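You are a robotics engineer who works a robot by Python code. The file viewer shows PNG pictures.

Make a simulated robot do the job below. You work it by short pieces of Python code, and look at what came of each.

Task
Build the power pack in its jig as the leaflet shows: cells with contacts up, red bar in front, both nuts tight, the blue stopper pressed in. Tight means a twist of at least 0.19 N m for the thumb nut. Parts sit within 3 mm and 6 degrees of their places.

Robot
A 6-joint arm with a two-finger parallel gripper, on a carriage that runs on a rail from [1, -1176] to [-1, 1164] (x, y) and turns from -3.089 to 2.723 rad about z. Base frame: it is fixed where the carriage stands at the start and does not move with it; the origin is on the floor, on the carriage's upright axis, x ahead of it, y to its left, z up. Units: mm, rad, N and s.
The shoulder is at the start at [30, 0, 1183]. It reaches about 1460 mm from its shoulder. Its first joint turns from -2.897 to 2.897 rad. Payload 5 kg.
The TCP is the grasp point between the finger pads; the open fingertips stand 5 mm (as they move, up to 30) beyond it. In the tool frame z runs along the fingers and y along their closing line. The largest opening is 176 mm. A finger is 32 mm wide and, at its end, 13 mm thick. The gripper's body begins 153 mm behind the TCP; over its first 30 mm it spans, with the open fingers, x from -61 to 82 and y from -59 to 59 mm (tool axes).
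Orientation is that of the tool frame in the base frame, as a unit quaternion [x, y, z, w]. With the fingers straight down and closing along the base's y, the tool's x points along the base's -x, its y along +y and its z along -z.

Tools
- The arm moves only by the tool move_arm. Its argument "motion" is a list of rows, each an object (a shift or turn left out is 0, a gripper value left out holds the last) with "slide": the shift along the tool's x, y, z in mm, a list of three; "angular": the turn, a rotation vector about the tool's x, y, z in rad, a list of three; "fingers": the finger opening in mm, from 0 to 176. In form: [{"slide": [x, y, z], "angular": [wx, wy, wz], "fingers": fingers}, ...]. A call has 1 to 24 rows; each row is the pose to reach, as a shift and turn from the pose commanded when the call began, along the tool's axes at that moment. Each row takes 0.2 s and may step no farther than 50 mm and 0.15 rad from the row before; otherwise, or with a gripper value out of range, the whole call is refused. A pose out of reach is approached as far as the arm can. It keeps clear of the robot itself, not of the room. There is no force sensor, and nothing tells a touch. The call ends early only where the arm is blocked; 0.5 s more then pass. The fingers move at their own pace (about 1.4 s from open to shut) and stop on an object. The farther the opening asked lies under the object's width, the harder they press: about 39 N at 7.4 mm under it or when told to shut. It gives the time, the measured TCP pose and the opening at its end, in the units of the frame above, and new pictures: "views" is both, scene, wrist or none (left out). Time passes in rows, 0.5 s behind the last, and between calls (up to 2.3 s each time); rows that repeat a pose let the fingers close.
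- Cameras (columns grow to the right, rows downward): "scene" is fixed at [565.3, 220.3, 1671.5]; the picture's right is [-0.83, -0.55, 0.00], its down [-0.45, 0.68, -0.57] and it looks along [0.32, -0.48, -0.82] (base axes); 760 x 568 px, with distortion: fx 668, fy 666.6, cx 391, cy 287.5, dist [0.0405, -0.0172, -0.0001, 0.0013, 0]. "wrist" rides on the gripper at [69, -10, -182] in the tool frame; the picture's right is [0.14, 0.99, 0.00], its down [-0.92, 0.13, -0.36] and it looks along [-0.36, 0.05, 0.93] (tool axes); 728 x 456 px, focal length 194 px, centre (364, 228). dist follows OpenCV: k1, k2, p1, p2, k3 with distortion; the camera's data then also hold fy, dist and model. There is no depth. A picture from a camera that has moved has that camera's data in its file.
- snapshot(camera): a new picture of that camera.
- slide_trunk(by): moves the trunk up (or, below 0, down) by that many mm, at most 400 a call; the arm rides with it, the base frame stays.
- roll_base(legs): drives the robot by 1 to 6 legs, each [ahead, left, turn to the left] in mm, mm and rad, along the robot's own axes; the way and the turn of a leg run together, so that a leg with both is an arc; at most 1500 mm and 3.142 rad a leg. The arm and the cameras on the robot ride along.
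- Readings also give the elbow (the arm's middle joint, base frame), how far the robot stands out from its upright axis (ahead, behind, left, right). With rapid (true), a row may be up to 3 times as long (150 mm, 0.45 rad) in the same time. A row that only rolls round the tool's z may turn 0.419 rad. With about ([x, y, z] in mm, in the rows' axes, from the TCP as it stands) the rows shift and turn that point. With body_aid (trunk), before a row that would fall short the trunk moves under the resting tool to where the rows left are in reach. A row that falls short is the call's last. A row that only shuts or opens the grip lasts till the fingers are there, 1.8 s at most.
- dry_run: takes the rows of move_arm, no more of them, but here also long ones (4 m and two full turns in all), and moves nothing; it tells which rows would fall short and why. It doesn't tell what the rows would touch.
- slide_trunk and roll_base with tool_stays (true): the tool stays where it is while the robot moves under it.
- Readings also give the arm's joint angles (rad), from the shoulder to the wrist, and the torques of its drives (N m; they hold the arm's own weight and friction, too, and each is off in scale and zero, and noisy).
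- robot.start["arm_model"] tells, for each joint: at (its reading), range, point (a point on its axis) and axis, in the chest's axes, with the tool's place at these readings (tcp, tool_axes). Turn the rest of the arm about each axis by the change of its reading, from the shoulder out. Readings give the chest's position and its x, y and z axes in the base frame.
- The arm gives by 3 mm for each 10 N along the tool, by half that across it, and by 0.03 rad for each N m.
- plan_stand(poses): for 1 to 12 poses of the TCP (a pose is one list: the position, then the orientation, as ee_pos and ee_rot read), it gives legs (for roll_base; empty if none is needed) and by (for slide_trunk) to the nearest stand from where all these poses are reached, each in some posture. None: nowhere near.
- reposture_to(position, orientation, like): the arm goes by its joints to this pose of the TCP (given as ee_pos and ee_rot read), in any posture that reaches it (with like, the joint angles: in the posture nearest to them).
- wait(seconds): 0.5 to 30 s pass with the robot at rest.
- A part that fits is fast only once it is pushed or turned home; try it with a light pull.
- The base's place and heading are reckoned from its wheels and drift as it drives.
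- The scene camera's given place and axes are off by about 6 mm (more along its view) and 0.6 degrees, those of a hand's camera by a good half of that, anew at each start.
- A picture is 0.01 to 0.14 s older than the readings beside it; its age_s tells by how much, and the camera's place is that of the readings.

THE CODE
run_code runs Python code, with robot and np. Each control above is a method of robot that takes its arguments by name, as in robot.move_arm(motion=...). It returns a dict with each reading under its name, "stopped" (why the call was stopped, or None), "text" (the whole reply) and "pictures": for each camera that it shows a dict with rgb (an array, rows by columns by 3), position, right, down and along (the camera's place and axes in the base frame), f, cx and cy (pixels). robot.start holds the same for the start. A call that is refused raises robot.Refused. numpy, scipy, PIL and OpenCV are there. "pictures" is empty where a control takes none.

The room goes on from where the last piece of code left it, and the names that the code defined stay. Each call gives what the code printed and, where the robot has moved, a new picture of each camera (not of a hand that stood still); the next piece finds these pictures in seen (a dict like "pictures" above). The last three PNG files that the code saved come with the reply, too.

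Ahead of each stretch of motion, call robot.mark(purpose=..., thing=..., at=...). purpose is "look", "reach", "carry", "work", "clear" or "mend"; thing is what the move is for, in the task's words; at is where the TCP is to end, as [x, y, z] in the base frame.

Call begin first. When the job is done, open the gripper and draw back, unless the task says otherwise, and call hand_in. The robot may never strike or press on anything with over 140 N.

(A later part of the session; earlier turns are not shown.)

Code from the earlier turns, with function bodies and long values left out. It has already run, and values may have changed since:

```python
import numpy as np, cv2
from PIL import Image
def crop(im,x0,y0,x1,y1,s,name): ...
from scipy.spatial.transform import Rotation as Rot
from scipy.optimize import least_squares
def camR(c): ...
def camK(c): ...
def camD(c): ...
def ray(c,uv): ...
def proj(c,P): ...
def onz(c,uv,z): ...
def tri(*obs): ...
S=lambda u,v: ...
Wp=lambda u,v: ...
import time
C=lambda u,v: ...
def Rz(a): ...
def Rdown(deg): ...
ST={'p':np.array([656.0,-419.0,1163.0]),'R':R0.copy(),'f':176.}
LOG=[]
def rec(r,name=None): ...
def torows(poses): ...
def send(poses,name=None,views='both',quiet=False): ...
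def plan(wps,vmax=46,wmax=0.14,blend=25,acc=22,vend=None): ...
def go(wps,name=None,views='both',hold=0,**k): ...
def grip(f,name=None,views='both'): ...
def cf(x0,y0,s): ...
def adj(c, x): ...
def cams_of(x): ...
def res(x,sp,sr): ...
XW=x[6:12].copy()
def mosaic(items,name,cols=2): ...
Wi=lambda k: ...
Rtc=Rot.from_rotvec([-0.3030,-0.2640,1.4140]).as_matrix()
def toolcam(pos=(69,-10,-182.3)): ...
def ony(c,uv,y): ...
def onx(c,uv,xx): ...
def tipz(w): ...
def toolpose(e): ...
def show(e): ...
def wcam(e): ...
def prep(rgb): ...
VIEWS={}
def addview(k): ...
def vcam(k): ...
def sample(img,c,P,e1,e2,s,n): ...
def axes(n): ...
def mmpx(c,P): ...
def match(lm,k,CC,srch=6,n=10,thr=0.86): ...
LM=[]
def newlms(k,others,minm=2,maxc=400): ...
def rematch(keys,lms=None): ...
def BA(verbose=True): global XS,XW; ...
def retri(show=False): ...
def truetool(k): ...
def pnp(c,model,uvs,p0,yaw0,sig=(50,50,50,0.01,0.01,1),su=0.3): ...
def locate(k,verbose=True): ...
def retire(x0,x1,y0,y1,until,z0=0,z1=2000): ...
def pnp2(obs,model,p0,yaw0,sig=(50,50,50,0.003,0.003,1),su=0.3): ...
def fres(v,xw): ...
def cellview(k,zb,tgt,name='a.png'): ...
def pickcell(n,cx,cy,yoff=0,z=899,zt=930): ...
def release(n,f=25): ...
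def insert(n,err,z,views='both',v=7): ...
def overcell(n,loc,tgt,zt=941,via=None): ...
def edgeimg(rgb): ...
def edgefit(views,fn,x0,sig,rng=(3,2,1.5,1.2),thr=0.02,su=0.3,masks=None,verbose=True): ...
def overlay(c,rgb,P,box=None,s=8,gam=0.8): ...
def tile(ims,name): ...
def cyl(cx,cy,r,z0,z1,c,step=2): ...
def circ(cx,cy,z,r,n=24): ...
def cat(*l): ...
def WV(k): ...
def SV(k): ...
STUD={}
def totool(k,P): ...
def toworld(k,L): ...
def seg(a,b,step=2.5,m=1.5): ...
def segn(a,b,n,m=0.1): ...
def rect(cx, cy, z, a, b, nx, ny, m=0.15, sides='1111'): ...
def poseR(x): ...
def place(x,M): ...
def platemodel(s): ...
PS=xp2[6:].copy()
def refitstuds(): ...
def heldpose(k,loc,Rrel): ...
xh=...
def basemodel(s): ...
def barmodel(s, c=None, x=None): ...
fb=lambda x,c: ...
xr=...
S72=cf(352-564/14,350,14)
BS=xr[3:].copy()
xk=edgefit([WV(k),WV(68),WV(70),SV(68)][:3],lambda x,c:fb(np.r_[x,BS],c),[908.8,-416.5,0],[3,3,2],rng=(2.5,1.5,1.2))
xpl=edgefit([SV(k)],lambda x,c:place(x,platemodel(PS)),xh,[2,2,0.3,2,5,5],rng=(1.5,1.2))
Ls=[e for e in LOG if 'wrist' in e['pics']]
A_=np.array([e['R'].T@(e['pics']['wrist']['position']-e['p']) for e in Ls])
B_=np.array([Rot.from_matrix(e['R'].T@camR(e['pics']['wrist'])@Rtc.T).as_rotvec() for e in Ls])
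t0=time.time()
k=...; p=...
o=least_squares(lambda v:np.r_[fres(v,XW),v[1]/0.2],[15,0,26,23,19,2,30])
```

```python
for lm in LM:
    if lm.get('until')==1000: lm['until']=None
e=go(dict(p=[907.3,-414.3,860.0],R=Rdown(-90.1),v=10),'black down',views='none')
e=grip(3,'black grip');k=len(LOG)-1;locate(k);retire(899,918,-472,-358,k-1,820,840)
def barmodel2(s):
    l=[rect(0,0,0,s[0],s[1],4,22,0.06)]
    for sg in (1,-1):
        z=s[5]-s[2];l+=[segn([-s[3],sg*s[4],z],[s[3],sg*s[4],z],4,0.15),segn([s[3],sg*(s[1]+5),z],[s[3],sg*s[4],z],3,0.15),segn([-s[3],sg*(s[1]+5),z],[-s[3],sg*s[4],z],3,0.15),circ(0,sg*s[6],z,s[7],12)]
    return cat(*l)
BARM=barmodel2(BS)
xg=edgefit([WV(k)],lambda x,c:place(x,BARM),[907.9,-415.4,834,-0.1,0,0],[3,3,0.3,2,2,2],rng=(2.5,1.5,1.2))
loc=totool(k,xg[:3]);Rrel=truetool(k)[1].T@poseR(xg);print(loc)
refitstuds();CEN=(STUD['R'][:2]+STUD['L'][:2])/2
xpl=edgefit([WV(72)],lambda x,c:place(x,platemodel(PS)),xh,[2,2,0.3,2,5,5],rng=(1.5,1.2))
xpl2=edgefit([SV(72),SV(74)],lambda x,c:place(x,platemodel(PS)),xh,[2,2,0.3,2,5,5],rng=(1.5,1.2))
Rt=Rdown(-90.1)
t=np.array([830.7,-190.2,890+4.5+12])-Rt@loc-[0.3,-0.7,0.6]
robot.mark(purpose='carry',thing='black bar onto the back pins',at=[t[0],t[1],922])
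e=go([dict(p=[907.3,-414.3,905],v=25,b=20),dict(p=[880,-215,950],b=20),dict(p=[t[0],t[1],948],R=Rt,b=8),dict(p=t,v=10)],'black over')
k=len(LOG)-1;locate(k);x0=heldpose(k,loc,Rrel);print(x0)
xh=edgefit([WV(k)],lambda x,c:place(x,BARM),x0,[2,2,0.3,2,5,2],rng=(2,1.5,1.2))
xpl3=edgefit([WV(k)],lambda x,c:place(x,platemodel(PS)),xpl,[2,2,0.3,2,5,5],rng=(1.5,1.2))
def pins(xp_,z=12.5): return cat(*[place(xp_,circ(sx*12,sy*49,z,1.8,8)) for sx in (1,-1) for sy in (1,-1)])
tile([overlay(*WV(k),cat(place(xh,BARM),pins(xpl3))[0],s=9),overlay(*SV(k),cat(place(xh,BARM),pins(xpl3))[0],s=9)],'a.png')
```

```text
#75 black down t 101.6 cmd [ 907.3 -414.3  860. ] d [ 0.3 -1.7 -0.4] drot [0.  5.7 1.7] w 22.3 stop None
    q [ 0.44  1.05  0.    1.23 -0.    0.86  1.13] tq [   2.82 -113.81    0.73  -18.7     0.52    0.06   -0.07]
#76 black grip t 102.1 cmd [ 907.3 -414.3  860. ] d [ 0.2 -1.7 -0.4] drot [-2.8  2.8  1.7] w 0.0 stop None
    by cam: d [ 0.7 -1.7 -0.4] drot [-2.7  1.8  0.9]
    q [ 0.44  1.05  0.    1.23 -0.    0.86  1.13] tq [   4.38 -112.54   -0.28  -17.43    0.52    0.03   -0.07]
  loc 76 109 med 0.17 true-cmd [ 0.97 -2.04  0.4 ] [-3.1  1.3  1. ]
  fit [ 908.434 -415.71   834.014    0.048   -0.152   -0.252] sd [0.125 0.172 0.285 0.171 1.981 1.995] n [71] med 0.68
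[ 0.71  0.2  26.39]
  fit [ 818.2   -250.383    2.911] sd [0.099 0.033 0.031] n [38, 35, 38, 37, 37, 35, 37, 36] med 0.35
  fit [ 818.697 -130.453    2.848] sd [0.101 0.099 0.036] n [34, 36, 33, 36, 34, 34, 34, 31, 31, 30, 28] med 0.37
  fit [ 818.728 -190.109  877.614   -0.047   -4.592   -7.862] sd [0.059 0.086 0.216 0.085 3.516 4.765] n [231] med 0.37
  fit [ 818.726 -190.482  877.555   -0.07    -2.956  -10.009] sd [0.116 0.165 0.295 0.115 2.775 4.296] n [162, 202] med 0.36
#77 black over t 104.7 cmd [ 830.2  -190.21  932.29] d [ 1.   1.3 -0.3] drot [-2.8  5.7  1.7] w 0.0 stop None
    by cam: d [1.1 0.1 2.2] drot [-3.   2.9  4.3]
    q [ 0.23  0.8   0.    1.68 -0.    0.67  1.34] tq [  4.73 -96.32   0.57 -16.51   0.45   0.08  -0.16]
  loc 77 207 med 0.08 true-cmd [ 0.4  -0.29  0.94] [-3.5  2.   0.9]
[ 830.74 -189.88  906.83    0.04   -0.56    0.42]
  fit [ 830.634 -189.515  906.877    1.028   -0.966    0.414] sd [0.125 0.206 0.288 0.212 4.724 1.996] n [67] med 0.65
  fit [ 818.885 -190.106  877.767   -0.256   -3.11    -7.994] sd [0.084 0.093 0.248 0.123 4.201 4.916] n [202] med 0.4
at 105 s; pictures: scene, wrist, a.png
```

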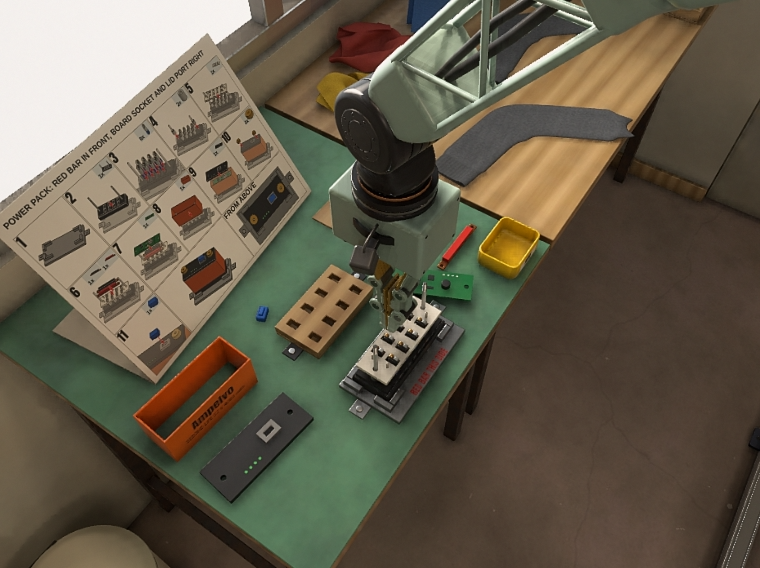

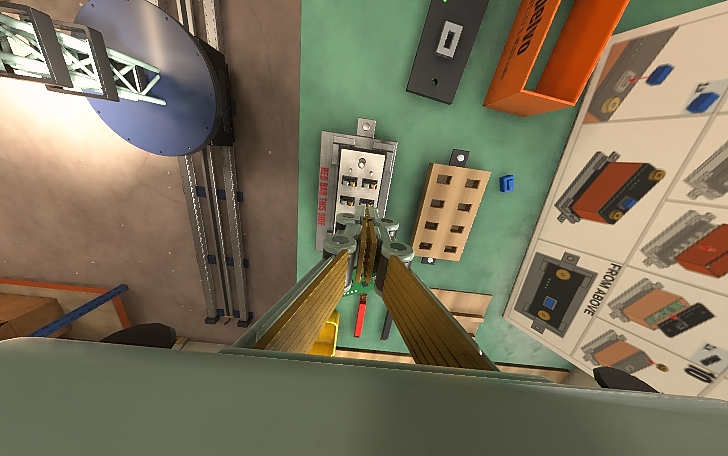

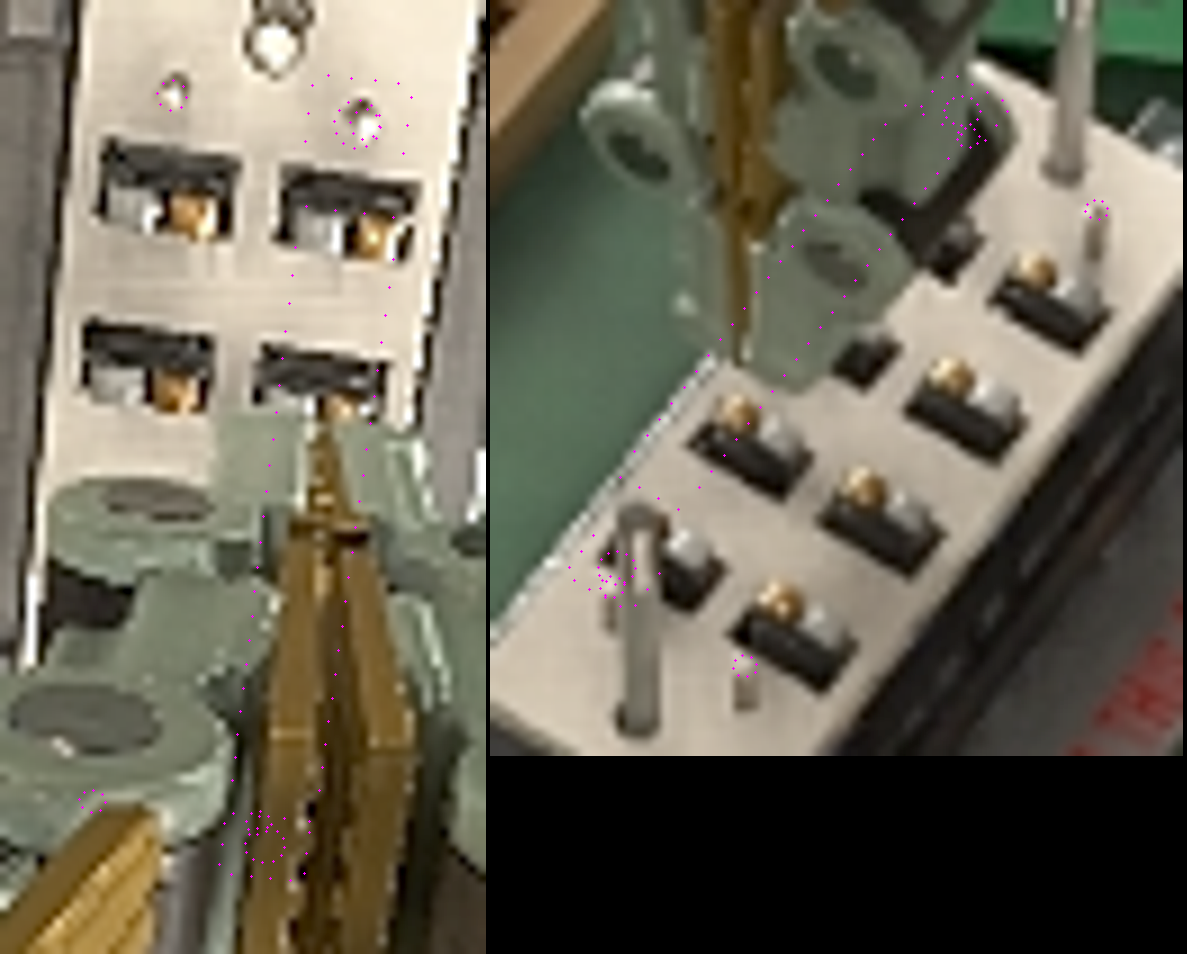

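```python
def fingertip(w,z,hw=15.8): return np.array([[sx*hw,sy*w/2,z] for sx in (1,-1) for sy in (1,-1)])
ims=[]
for k,w in [(77,0),(76,0),(74,22.3),(51,26.4)]:
    p,R=truetool(k);P=np.vstack([fingertip(w,z)@R.T+p for z in (20,25,30)])
    u,v=proj(vcam('S'),p+R@[0,0,25])[0].astype(int);ims.append(overlay(*SV(k),P,box=[u-16,v-20,u+16,v+16],s=13,gam=0.7))
tile(ims,'a.png')
tile([overlay(*WV(76),place(np.r_[907.9,-415.4,834,-0.1,0,0],BARM)[0],box=[335,155,400,265],s=7),overlay(*SV(77),place(np.r_[907.9,-415.4,834,-0.1,0,0],BARM)[0],s=7),overlay(*WV(77),place(np.r_[907.9,-415.4,834,-0.1,0,0],BARM)[0],s=9)],'b.png')
```

```text
at 105 s; pictures: a.png, b.png
```

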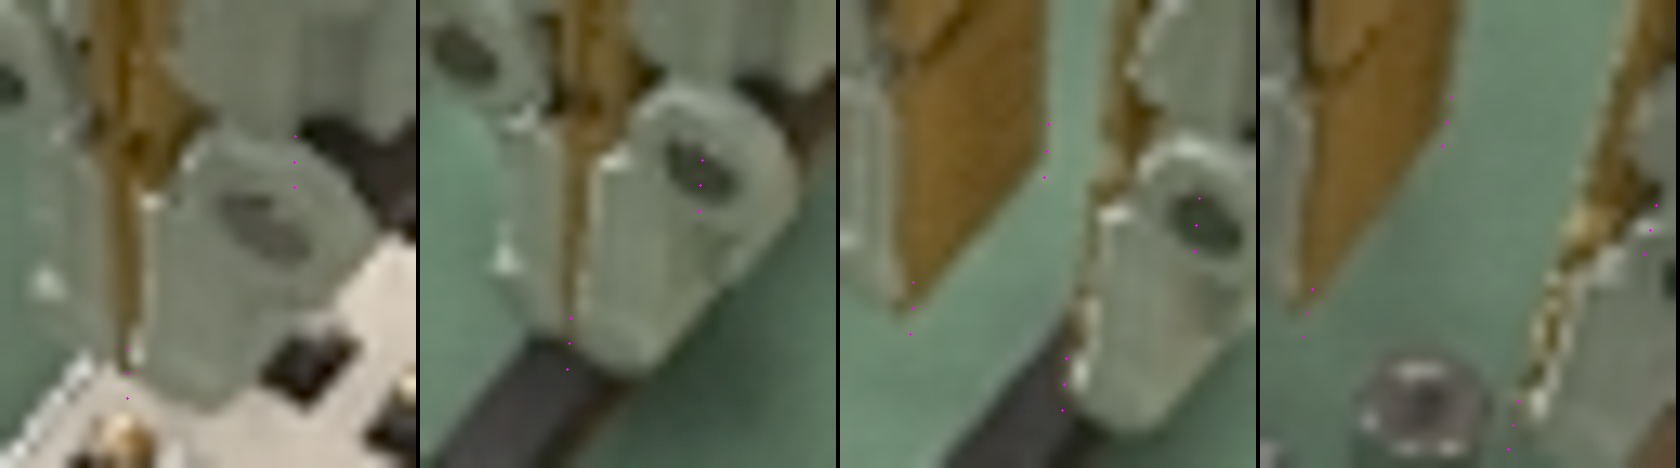

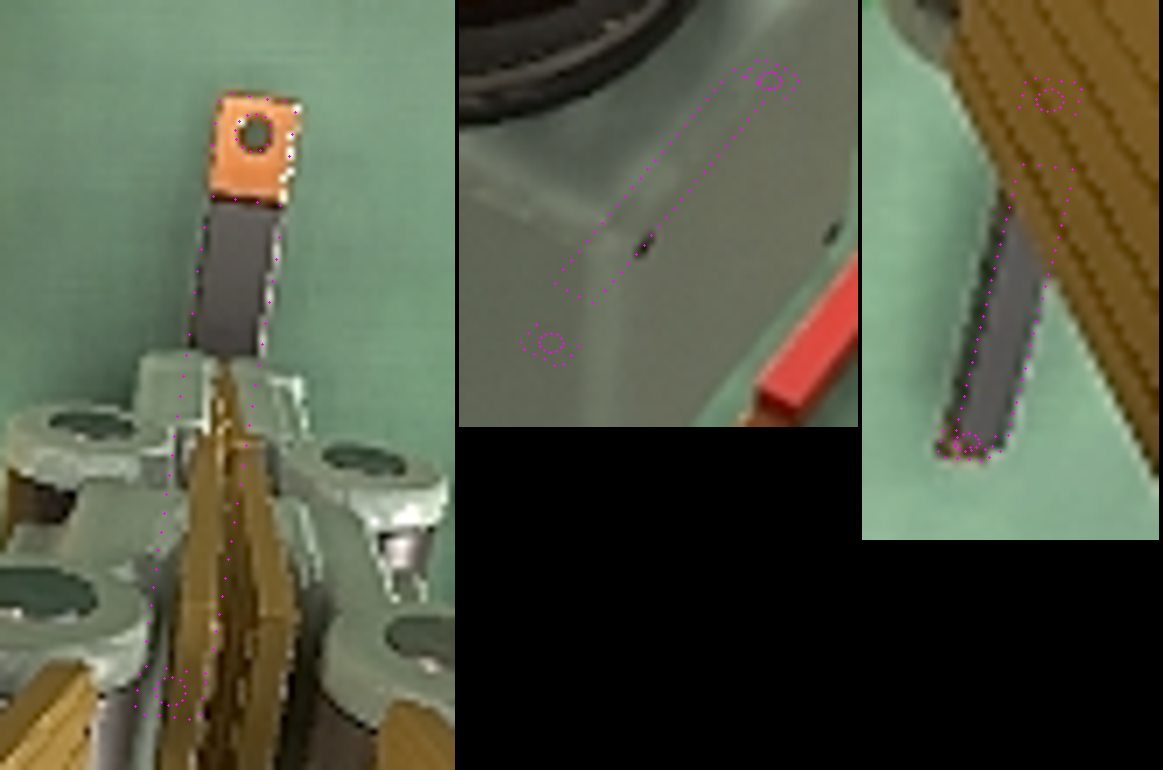

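```python
def tipz(w): return 28.9-(w/2-27)**2/150
robot.mark(purpose='mend',thing='black bar',at=[908,-415.5,855.5])
e=go([dict(p=[834,-200,946],v=25,f=21,b=8),dict(p=[880,-235,945],b=25),dict(p=[907.3,-414.2,900],b=18),dict(p=[907.3,-414.2,855.2],v=14)],'black down2',views='none')
e=grip(3,'black grip2');k=len(LOG)-1;locate(k)
assert 10<e['w']<13.5,e['w']
xg=edgefit([WV(k)],lambda x,c:place(x,BARM),[907.9,-415.4,834,-0.1,0,0],[3,3,0.3,2,2,2],rng=(2.5,1.5,1.2))
loc=totool(k,xg[:3]);Rrel=truetool(k)[1].T@poseR(xg);print(loc,Rot.from_matrix(Rrel@Rdown(-90)).as_rotvec()*1000)
tile([overlay(*WV(k),place(xg,BARM)[0],s=7)],'a.png')
```

```text
#78 black down2 t 107.2 cmd [ 907.3 -414.2  855.2] d [0.7 0.4 0.7] drot [0.  5.7 1.7] w 20.6 stop None
    q [ 0.44  1.06  0.    1.23 -0.    0.85  1.13] tq [   3.33 -111.05   -0.02  -17.75    0.28   -0.02   -0.12]
#79 black grip2 t 108.0 cmd [ 907.3 -414.2  855.2] d [0.8 0.4 0.3] drot [-2.8  5.7  1.7] w 12.0 stop None
    by cam: d [ 0.4 -2.2 -0. ] drot [-2.8  3.3  1.6]
    q [ 0.44  1.06  0.    1.23 -0.    0.85  1.13] tq [   3.55 -112.73    0.72  -17.62    0.56   -0.01   -0.09]
  loc 79 100 med 0.18 true-cmd [ 0.61 -1.67  0.69] [-3.4  2.1  1.1]
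  fit [ 907.247 -415.764  833.946   -0.193   -0.088   -0.193] sd [0.111 0.161 0.27  0.167 1.961 1.993] n [93] med 0.63
[ 0.18 -0.62 21.94] [-2.26  3.27  2.75]
at 108 s; pictures: scene, wrist, a.png
```

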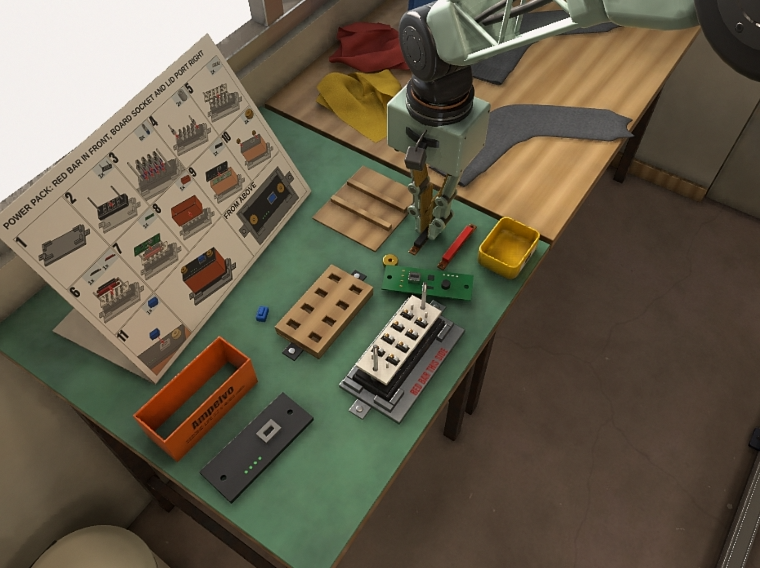

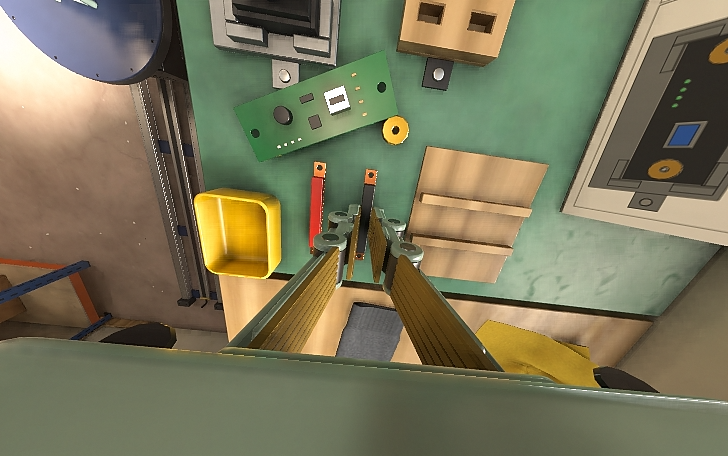

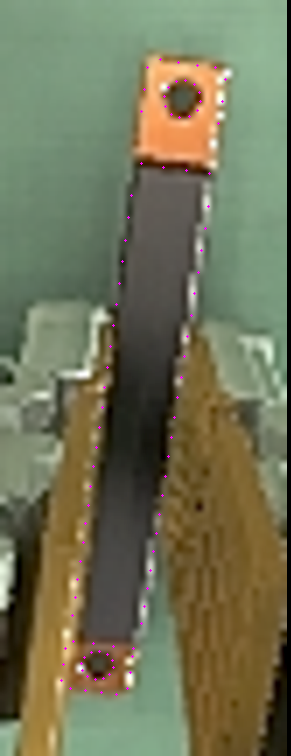

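```python
BARH=cat(circ(0,49,-8.9,2.8,20),circ(0,-49,-8.9,2.8,20))
xg=edgefit([WV(k)],lambda x,c:place(x,BARH),xg,[3,3,0.2,2,2,2],rng=(1.5,1.2))
loc=totool(k,xg[:3]);Rrel=truetool(k)[1].T@poseR(xg);print(loc,Rot.from_matrix(Rrel@Rdown(-90)).as_rotvec()*1000)
def overbar(name,cx,start):
    global k,xh,xpl3
    Rt=Rdown(-90.1)
    t=np.array([cx,-190.2,890+3.5+12])-Rt@loc-[0.4,-0.5,0.8]
    robot.mark(purpose='carry',thing=name+' onto its pins',at=[t[0],t[1],918])
    e=go(start+[dict(p=[t[0],t[1],942],R=Rt,b=8),dict(p=t,v=10)],name+' over')
    assert 10<e['w']<13.5
    lookbar(cx)
def lookbar(cx):
    global k,xh,xpl3
    k=len(LOG)-1;locate(k);x0=heldpose(k,loc,Rrel);print('pred',x0)
    xh=edgefit([WV(k)],lambda x,c:place(x,BARH),x0,[1,1,0.2,1,3,2],rng=(1.2,1))
    print('holes',place(x0,(np.array([[0,-49,-12],[0,49,-12]]),np.zeros((2,3))))[0])
    tile([overlay(*WV(k),cat(place(x0,BARH),pins(xpl))[0],box=[330,155,400,270],s=8),overlay(*SV(k),cat(place(x0,BARM),pins(xpl))[0],s=9)],'a.png')
overbar('black bar',830.7,[dict(p=[907.3,-414.2,905],v=25,b=20),dict(p=[880,-200,944],b=12)])
```

```text
fit [ 907.568 -415.76   833.911   -0.04     0.16    -0.191] sd [0.157 0.151 0.191 0.182 1.956 2.   ] n [39] med 0.21
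[ 0.18 -0.3  21.98] [-2.26  3.52  0.08]
#80 black bar over t 110.6 cmd [ 830.6  -189.88  926.68] d [-1.6 -0.2  0. ] drot [-1.4  7.1  1.7] w 12.0 stop None
    by cam: d [-0.8 -0.5  1.4] drot [-0.7  4.2  1.4]
    q [ 0.23  0.8   0.    1.68 -0.    0.67  1.34] tq [  1.96 -95.2    0.84 -15.3    0.12   0.07   0.05]
  loc 80 210 med 0.09 true-cmd [-0.68 -1.16  1.54] [-2.4  4.2  0.8]
pred [ 829.53 -190.92  906.24   -0.06    1.13    1.91]
  fit [ 829.023 -190.842  906.191   -0.129    1.922    1.934] sd [0.149 0.169 0.194 0.172 2.895 2.   ] n [40] med 0.25
holes [[ 829.46 -239.9   894.19]
 [ 829.56 -141.9   894.3 ]]
at 111 s; pictures: scene, wrist, a.png
```

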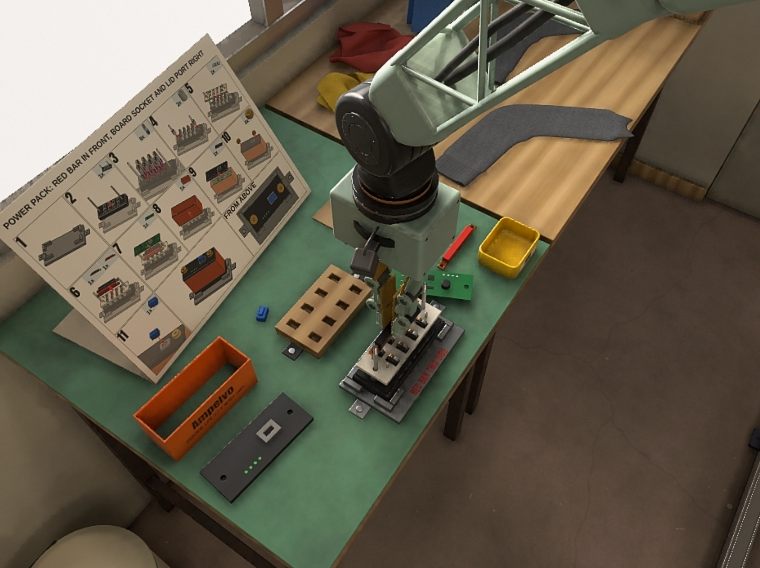

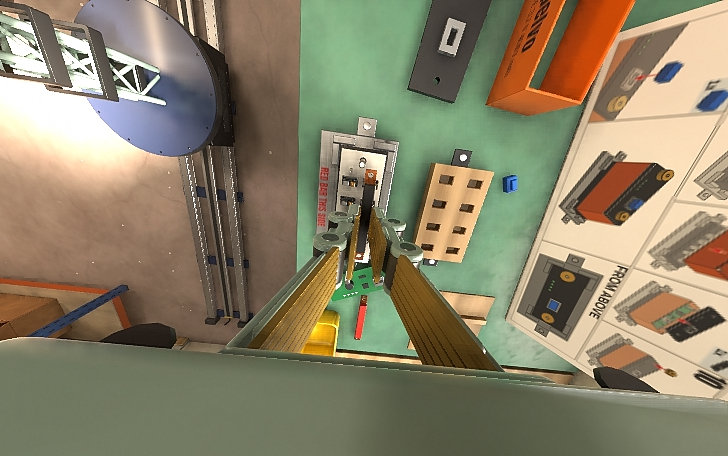

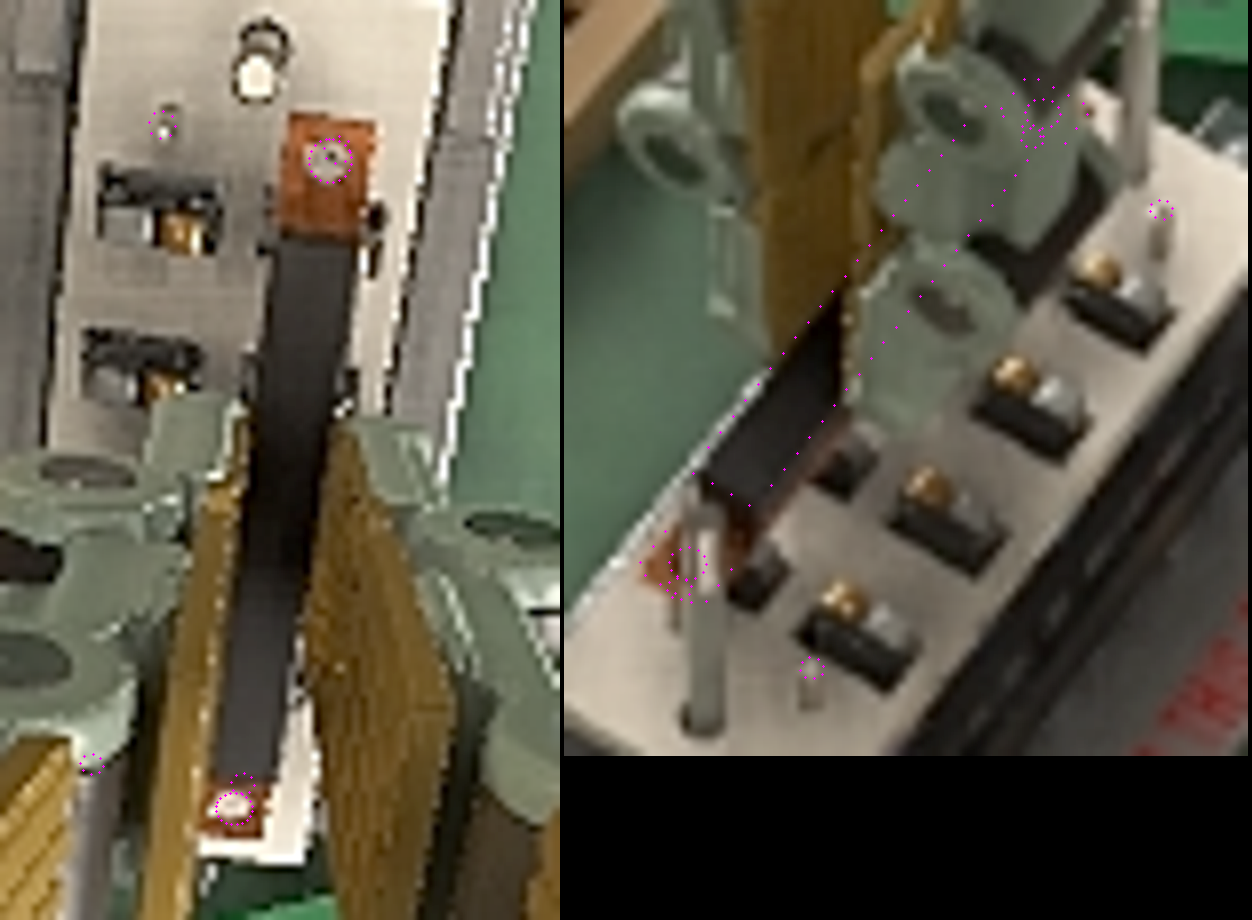

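```python
t=ST['p']+[1.05,0.5,0]
e=go([dict(p=t-[0,0,1],v=8,b=0.3),dict(p=[t[0],t[1],919.3],v=3.5)],'black entry');lookbar(830.7)
if truetool(k)[0][2]-ST['p'][2]<2.0 and e['tq'][1]<-90:
    e=go(dict(p=[t[0],t[1],916],v=4),'black home');lookbar(830.7)
Image.open('a.png').resize((900,660)).save('a.png')
```

```text
#81 black entry t 111.6 cmd [ 831.65 -189.38  919.3 ] d [-0.5  0.2 -1. ] drot [0.  5.7 1.7] w 12.0 stop None
    by cam: d [ 1.  -2.1 -0.2] drot [-2.   1.9  0.7]
    q [ 0.23  0.81  0.    1.67 -0.    0.66  1.34] tq [  3.13 -96.98   0.74 -15.4    0.42   0.05  -0.31]
  loc 81 210 med 0.09 true-cmd [ 0.28 -1.95  0.48] [-3.2  2.5  0.7]
pred [ 831.57 -191.22  897.8    -0.06    0.29    0.28]
  fit [ 830.55  -190.982  897.746   -0.415    1.119    0.324] sd [0.179 0.185 0.195 0.21  2.923 2.   ] n [29] med 0.31
holes [[ 831.51 -240.22  885.79]
 [ 831.62 -142.22  885.81]]
#82 black home t 112.2 cmd [ 831.65 -189.38  916.  ] d [-0.2  0.5  0.5] drot [-2.8  2.8  1.7] w 12.0 stop None
    by cam: d [ 1.1 -0.6  0.8] drot [-2.5 -1.1  1.8]
    q [ 0.23  0.81  0.    1.68 -0.    0.65  1.34] tq [  3.71 -93.12   0.15 -15.83   0.44  -0.02   0.13]
  loc 82 208 med 0.10 true-cmd [ 0.58 -1.02  1.73] [-4.5  1.1  0.5]
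pred [ 831.91 -190.31  895.75   -0.07   -0.98   -1.15]
  fit [ 831.169 -190.164  895.76    -0.012   -1.252   -1.101] sd [0.17  0.172 0.194 0.197 2.896 2.   ] n [37] med 0.39
holes [[ 831.86 -239.33  883.8 ]
 [ 831.98 -141.33  883.7 ]]
at 112 s; pictures: scene, wrist, a.png
```

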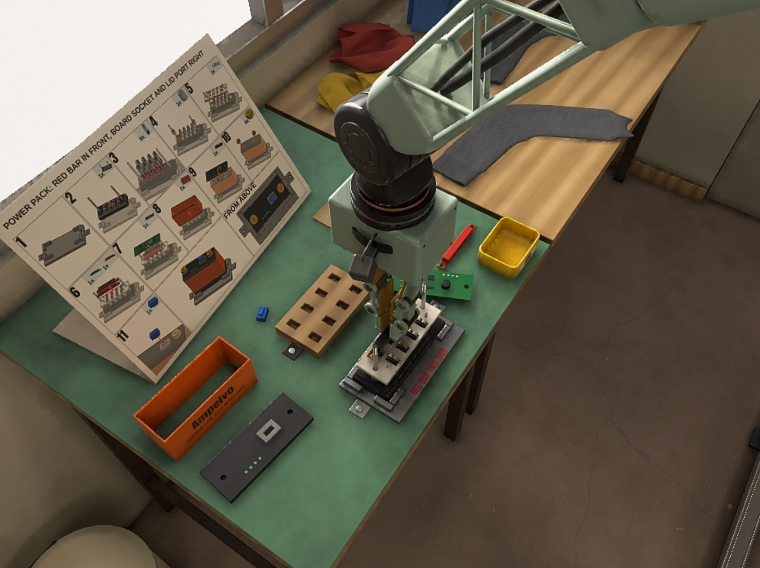

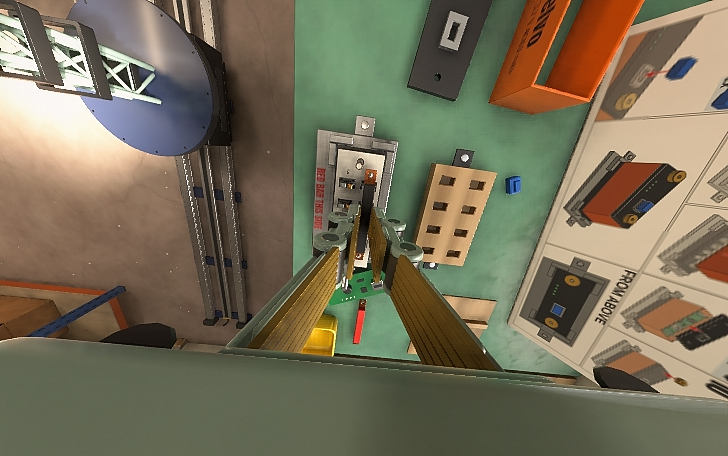

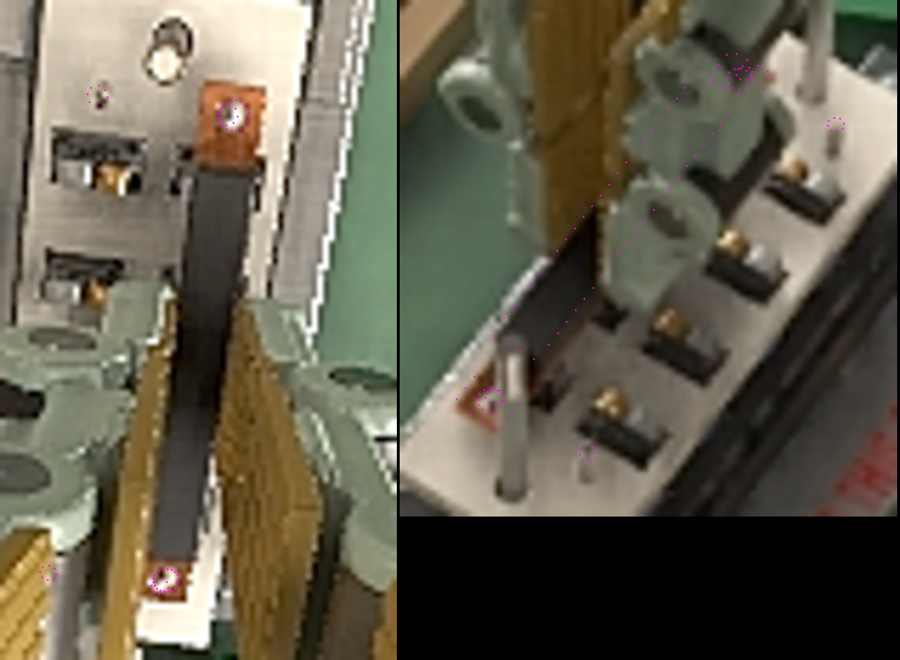

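```python
robot.mark(purpose='clear',thing='black bar',at=[832,-189.5,935])
e=grip(21,'black release',views='none')
robot.mark(purpose='reach',thing='red bar',at=[853.6,-415.8,856])
e=go([dict(p=[831.8,-189.4,940],v=20,b=8),dict(p=[870,-212,942],b=15),dict(p=[868,-290,935],b=30),dict(p=[853.2,-414.3,895],R=Rdown(-89.9),b=18),dict(p=[853.2,-414.3,855.6],v=14)],'red down',views='none')
e=grip(3,'red grip');k=len(LOG)-1;locate(k);retire(845,862,-472,-358,k-1,820,840)
assert 10<e['w']<13.5,e['w']
xg=edgefit([WV(k)],lambda x,c:place(x,BARH),[853.6,-415.8,834,0.1,0,0],[3,3,0.2,2,2,2],rng=(2,1.5,1.2))
loc=totool(k,xg[:3]);Rrel=truetool(k)[1].T@poseR(xg);print(loc,Rot.from_matrix(Rrel@Rdown(-90)).as_rotvec()*1000)
xbk=edgefit([SV(k)],lambda x,c:place(x,BARM),[831.3,-190.2,895.6,0,0,0],[1,1,1,1,2,2],rng=(1.5,1.2))
tile([overlay(*WV(k),place(xg,BARM)[0],s=6),overlay(*SV(k),place(xbk,BARM)[0],s=8)],'a.png')
```

```text
#83 black release t 112.9 cmd [ 831.65 -189.38  916.  ] d [1.  1.  1.2] drot [-1.4  4.2  1.7] w 20.9 stop None
    q [ 0.23  0.81  0.    1.68 -0.    0.65  1.34] tq [  3.32 -96.72  -0.01 -15.58   0.35  -0.01  -0.02]
#84 red down t 115.6 cmd [ 853.2 -414.3  855.6] d [ 0.8 -0.7 -1.4] drot [-0.   5.7 -1.7] w 20.9 stop None
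    q [ 0.47  0.99  0.    1.4  -0.    0.76  1.11] tq [   3.42 -106.73   -0.48  -16.28    0.23    0.07   -0.02]
#85 red grip t 116.3 cmd [ 853.2 -414.3  855.6] d [ 0.8 -0.6 -1.4] drot [-1.4  4.2 -1.7] w 11.8 stop None
    by cam: d [ 2.1 -1.6 -0.3] drot [-1.3  2.5 -2.7]
    q [ 0.46  0.99  0.    1.4  -0.    0.76  1.11] tq [   3.83 -107.93    1.95  -16.36    0.48   -0.15    0.08]
  loc 85 85 med 0.26 true-cmd [ 1.76 -1.39  0.22] [-1.3  1.6 -2.3]
  fit [ 854.628 -415.636  833.952    0.05     0.358   -0.007] sd [0.152 0.154 0.193 0.176 1.965 2.   ] n [38] med 0.23
[ 0.08 -0.3  21.87] [-1.66  1.67 -1.42]
  fit [ 831.007 -190.184  895.688   -0.151   -0.5      0.314] sd [0.306 0.473 0.828 0.208 1.956 1.996] n [90] med 0.55
at 116 s; pictures: scene, wrist, a.png
```

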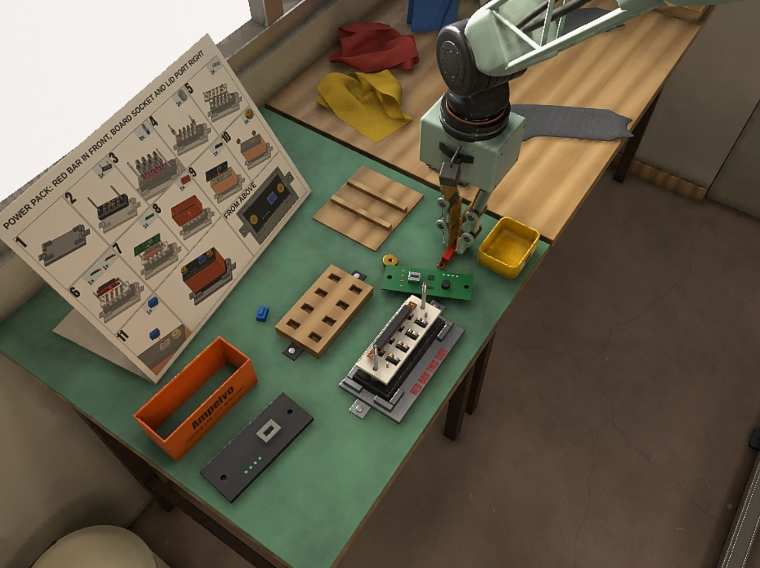

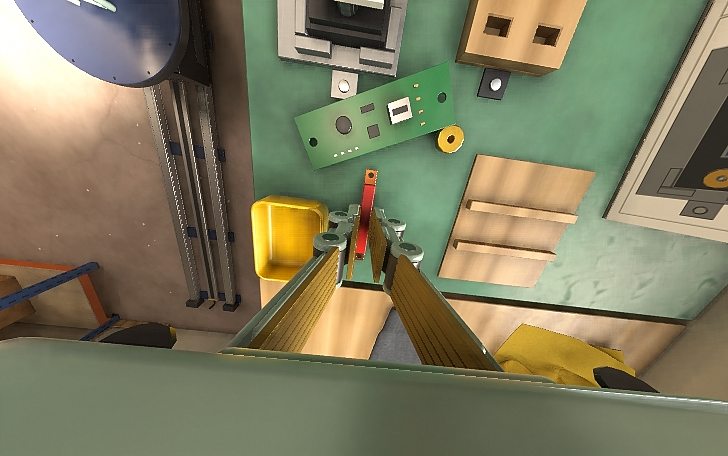

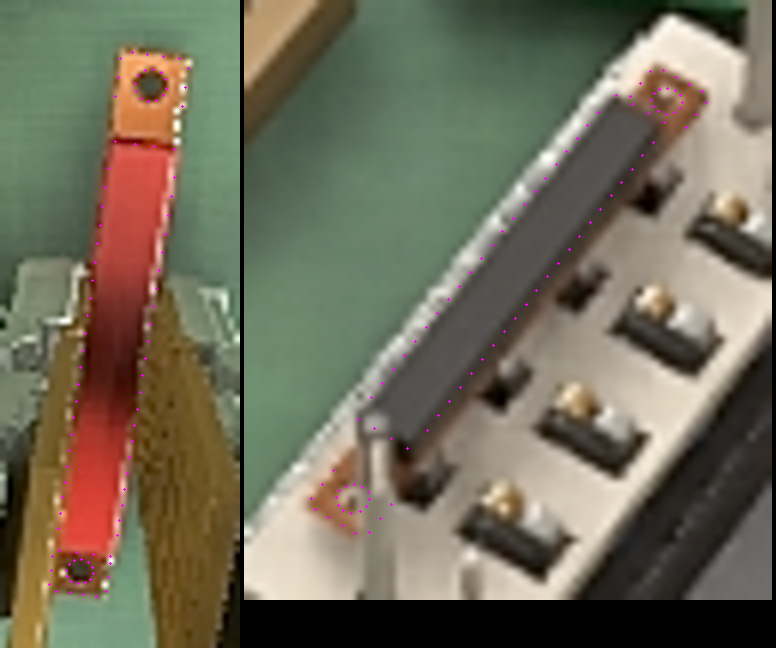

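```python
overbar('red bar',806.7,[dict(p=[853,-413,898],v=25,b=16),dict(p=[776,-300,941],b=30),dict(p=[778,-212,942],b=16)])
```

```text
#86 red bar over t 118.7 cmd [ 806.6  -189.78  926.57] d [ 0.8 -2.4 -2.2] drot [0.  5.7 1.7] w 11.8 stop None
    by cam: d [ 1.5 -3.6  0.1] drot [-0.3  3.6  0.3]
    q [0.24 0.78 0.   1.73 0.   0.63 1.33] tq [  2.65 -96.93   0.87 -15.82   0.37  -0.05  -0.02]
  loc 86 201 med 0.09 true-cmd [ 1.82 -3.75 -0.44] [-0.8  3.   0.2]
pred [ 808.05 -193.46  904.26   -0.01    0.89    1.31]
  fit [ 807.762 -193.177  904.233   -0.045    1.448    1.329] sd [0.165 0.171 0.193 0.192 2.897 2.   ] n [40] med 0.46
holes [[ 808.03 -242.45  892.22]
 [ 808.04 -144.45  892.31]]
at 119 s; pictures: scene, wrist, a.png
```

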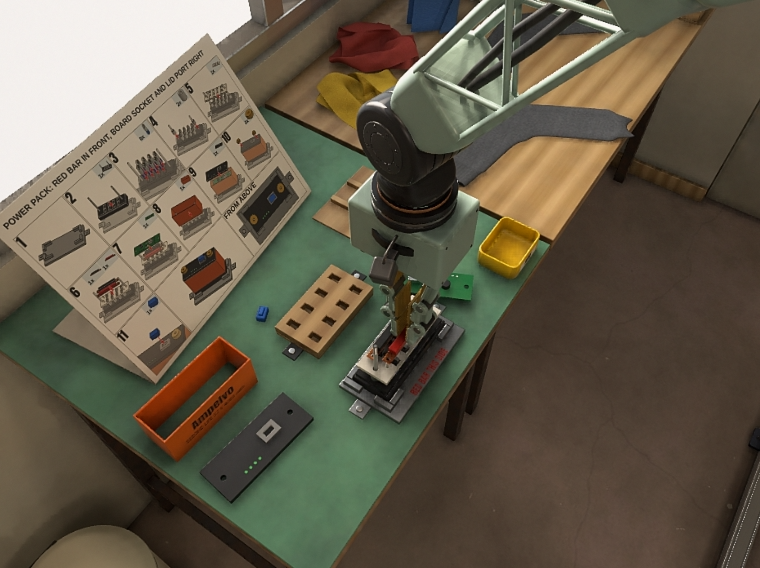

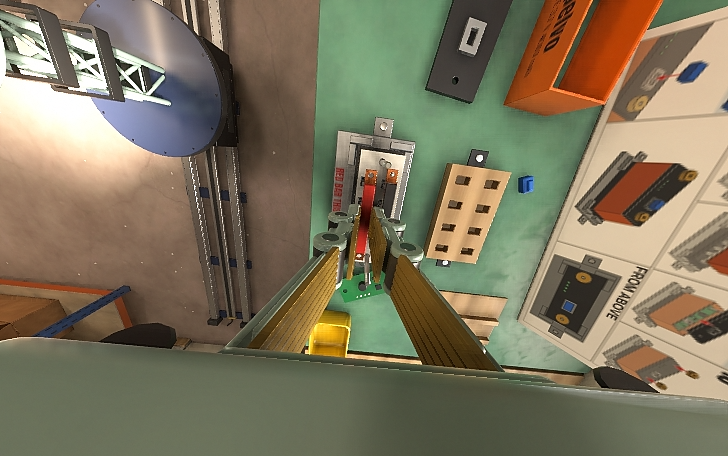

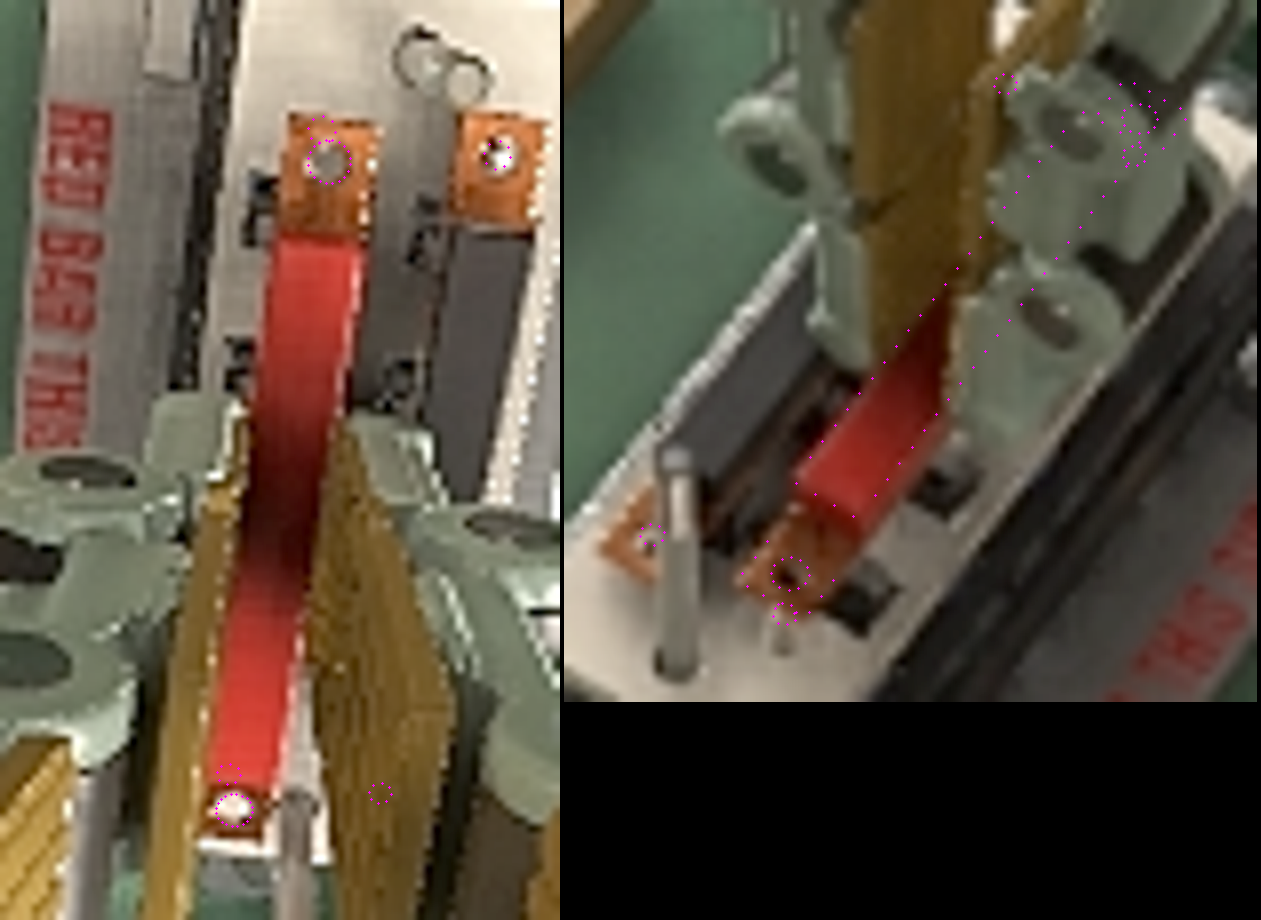

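```python
t=ST['p']+[-0.6,1.5,-0.3]
e=send([(t,ST['R'],3)],'red align');lookbar(806.7)
Image.open('a.png').resize((900,660)).save('a.png')
```

```text
#87 red align t 119.4 cmd [ 806.   -188.28  926.27] d [ 0.1 -1.6 -0.9] drot [-1.4  4.2  1.7] w 11.8 stop None
    by cam: d [ 1.1 -2.2  1. ] drot [-1.8  2.6  1.8]
    q [ 0.24  0.78  0.    1.74 -0.    0.63  1.33] tq [  4.47 -93.72   0.63 -14.35   0.52   0.13   0.06]
  loc 87 203 med 0.08 true-cmd [ 1.14 -2.98  0.42] [-2.9  1.5  0.9]
pred [ 806.81 -191.24  904.82    0.03   -1.19   -0.13]
  fit [ 806.678 -191.415  904.739   -0.121    0.137   -0.123] sd [0.153 0.17  0.194 0.176 2.908 2.   ] n [39] med 0.29
holes [[ 806.84 -240.25  892.88]
 [ 806.78 -142.25  892.76]]
at 119 s; pictures: scene, wrist, a.png
```

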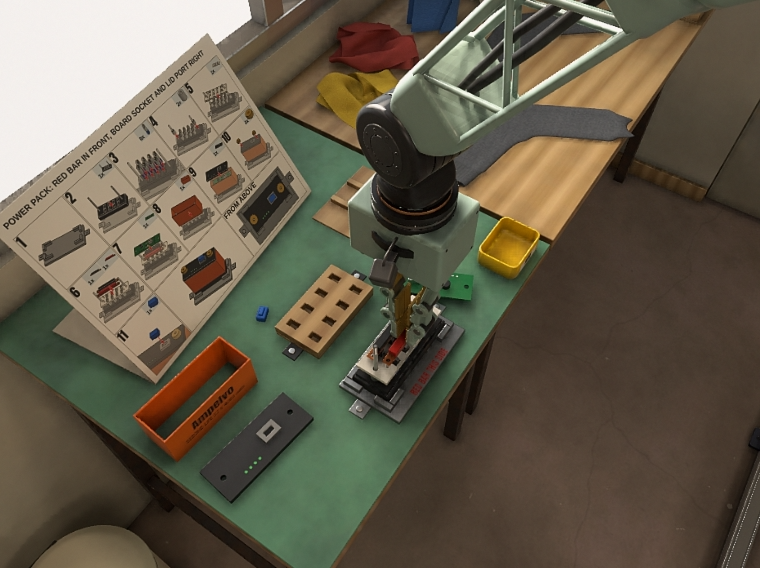

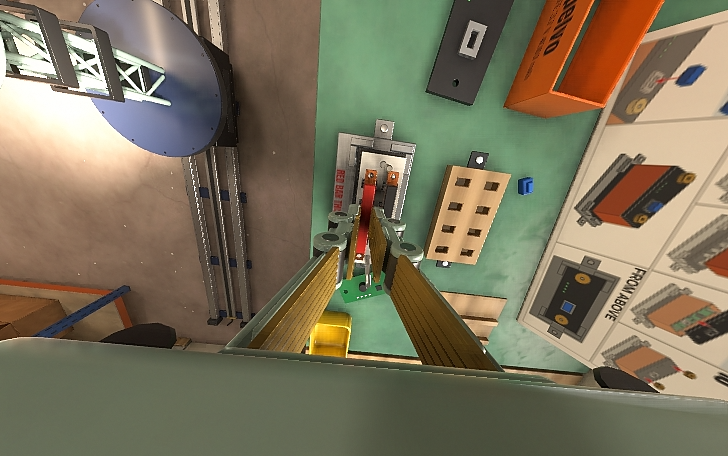

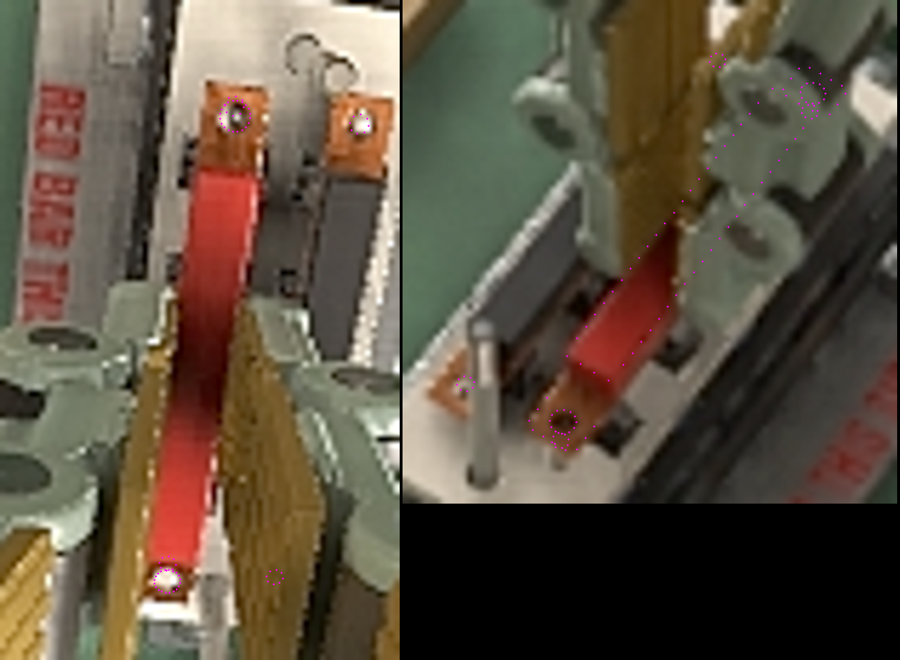

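```python
t=ST['p']+[0,0.4,0]
e=go([dict(p=t-[0,0,0.8],v=8,b=0.3),dict(p=[t[0],t[1],920.2],v=3)],'red entry');lookbar(806.7)
```

```text
#88 red entry t 120.2 cmd [ 806.   -187.88  920.2 ] d [ 1.2 -0.9  0. ] drot [-1.4  4.2  1.7] w 11.8 stop None
    by cam: d [ 0.7 -1.8  0.7] drot [-2.5  2.5 -0.3]
    q [ 0.24  0.79  0.    1.74 -0.    0.62  1.33] tq [  3.67 -93.49   0.75 -14.18   0.36  -0.06   0.11]
  loc 88 199 med 0.09 true-cmd [ 1.11 -1.63  0.97] [-2.2  1.4  1.1]
pred [ 806.78 -189.48  899.3     0.04   -0.53   -0.27]
  fit [ 806.743 -188.913  899.256    0.624    0.142   -0.252] sd [0.181 0.175 0.194 0.209 2.915 2.   ] n [40] med 0.57
holes [[ 806.82 -238.49  887.33]
 [ 806.75 -140.49  887.28]]
at 120 s; pictures: scene, wrist, a.png
```

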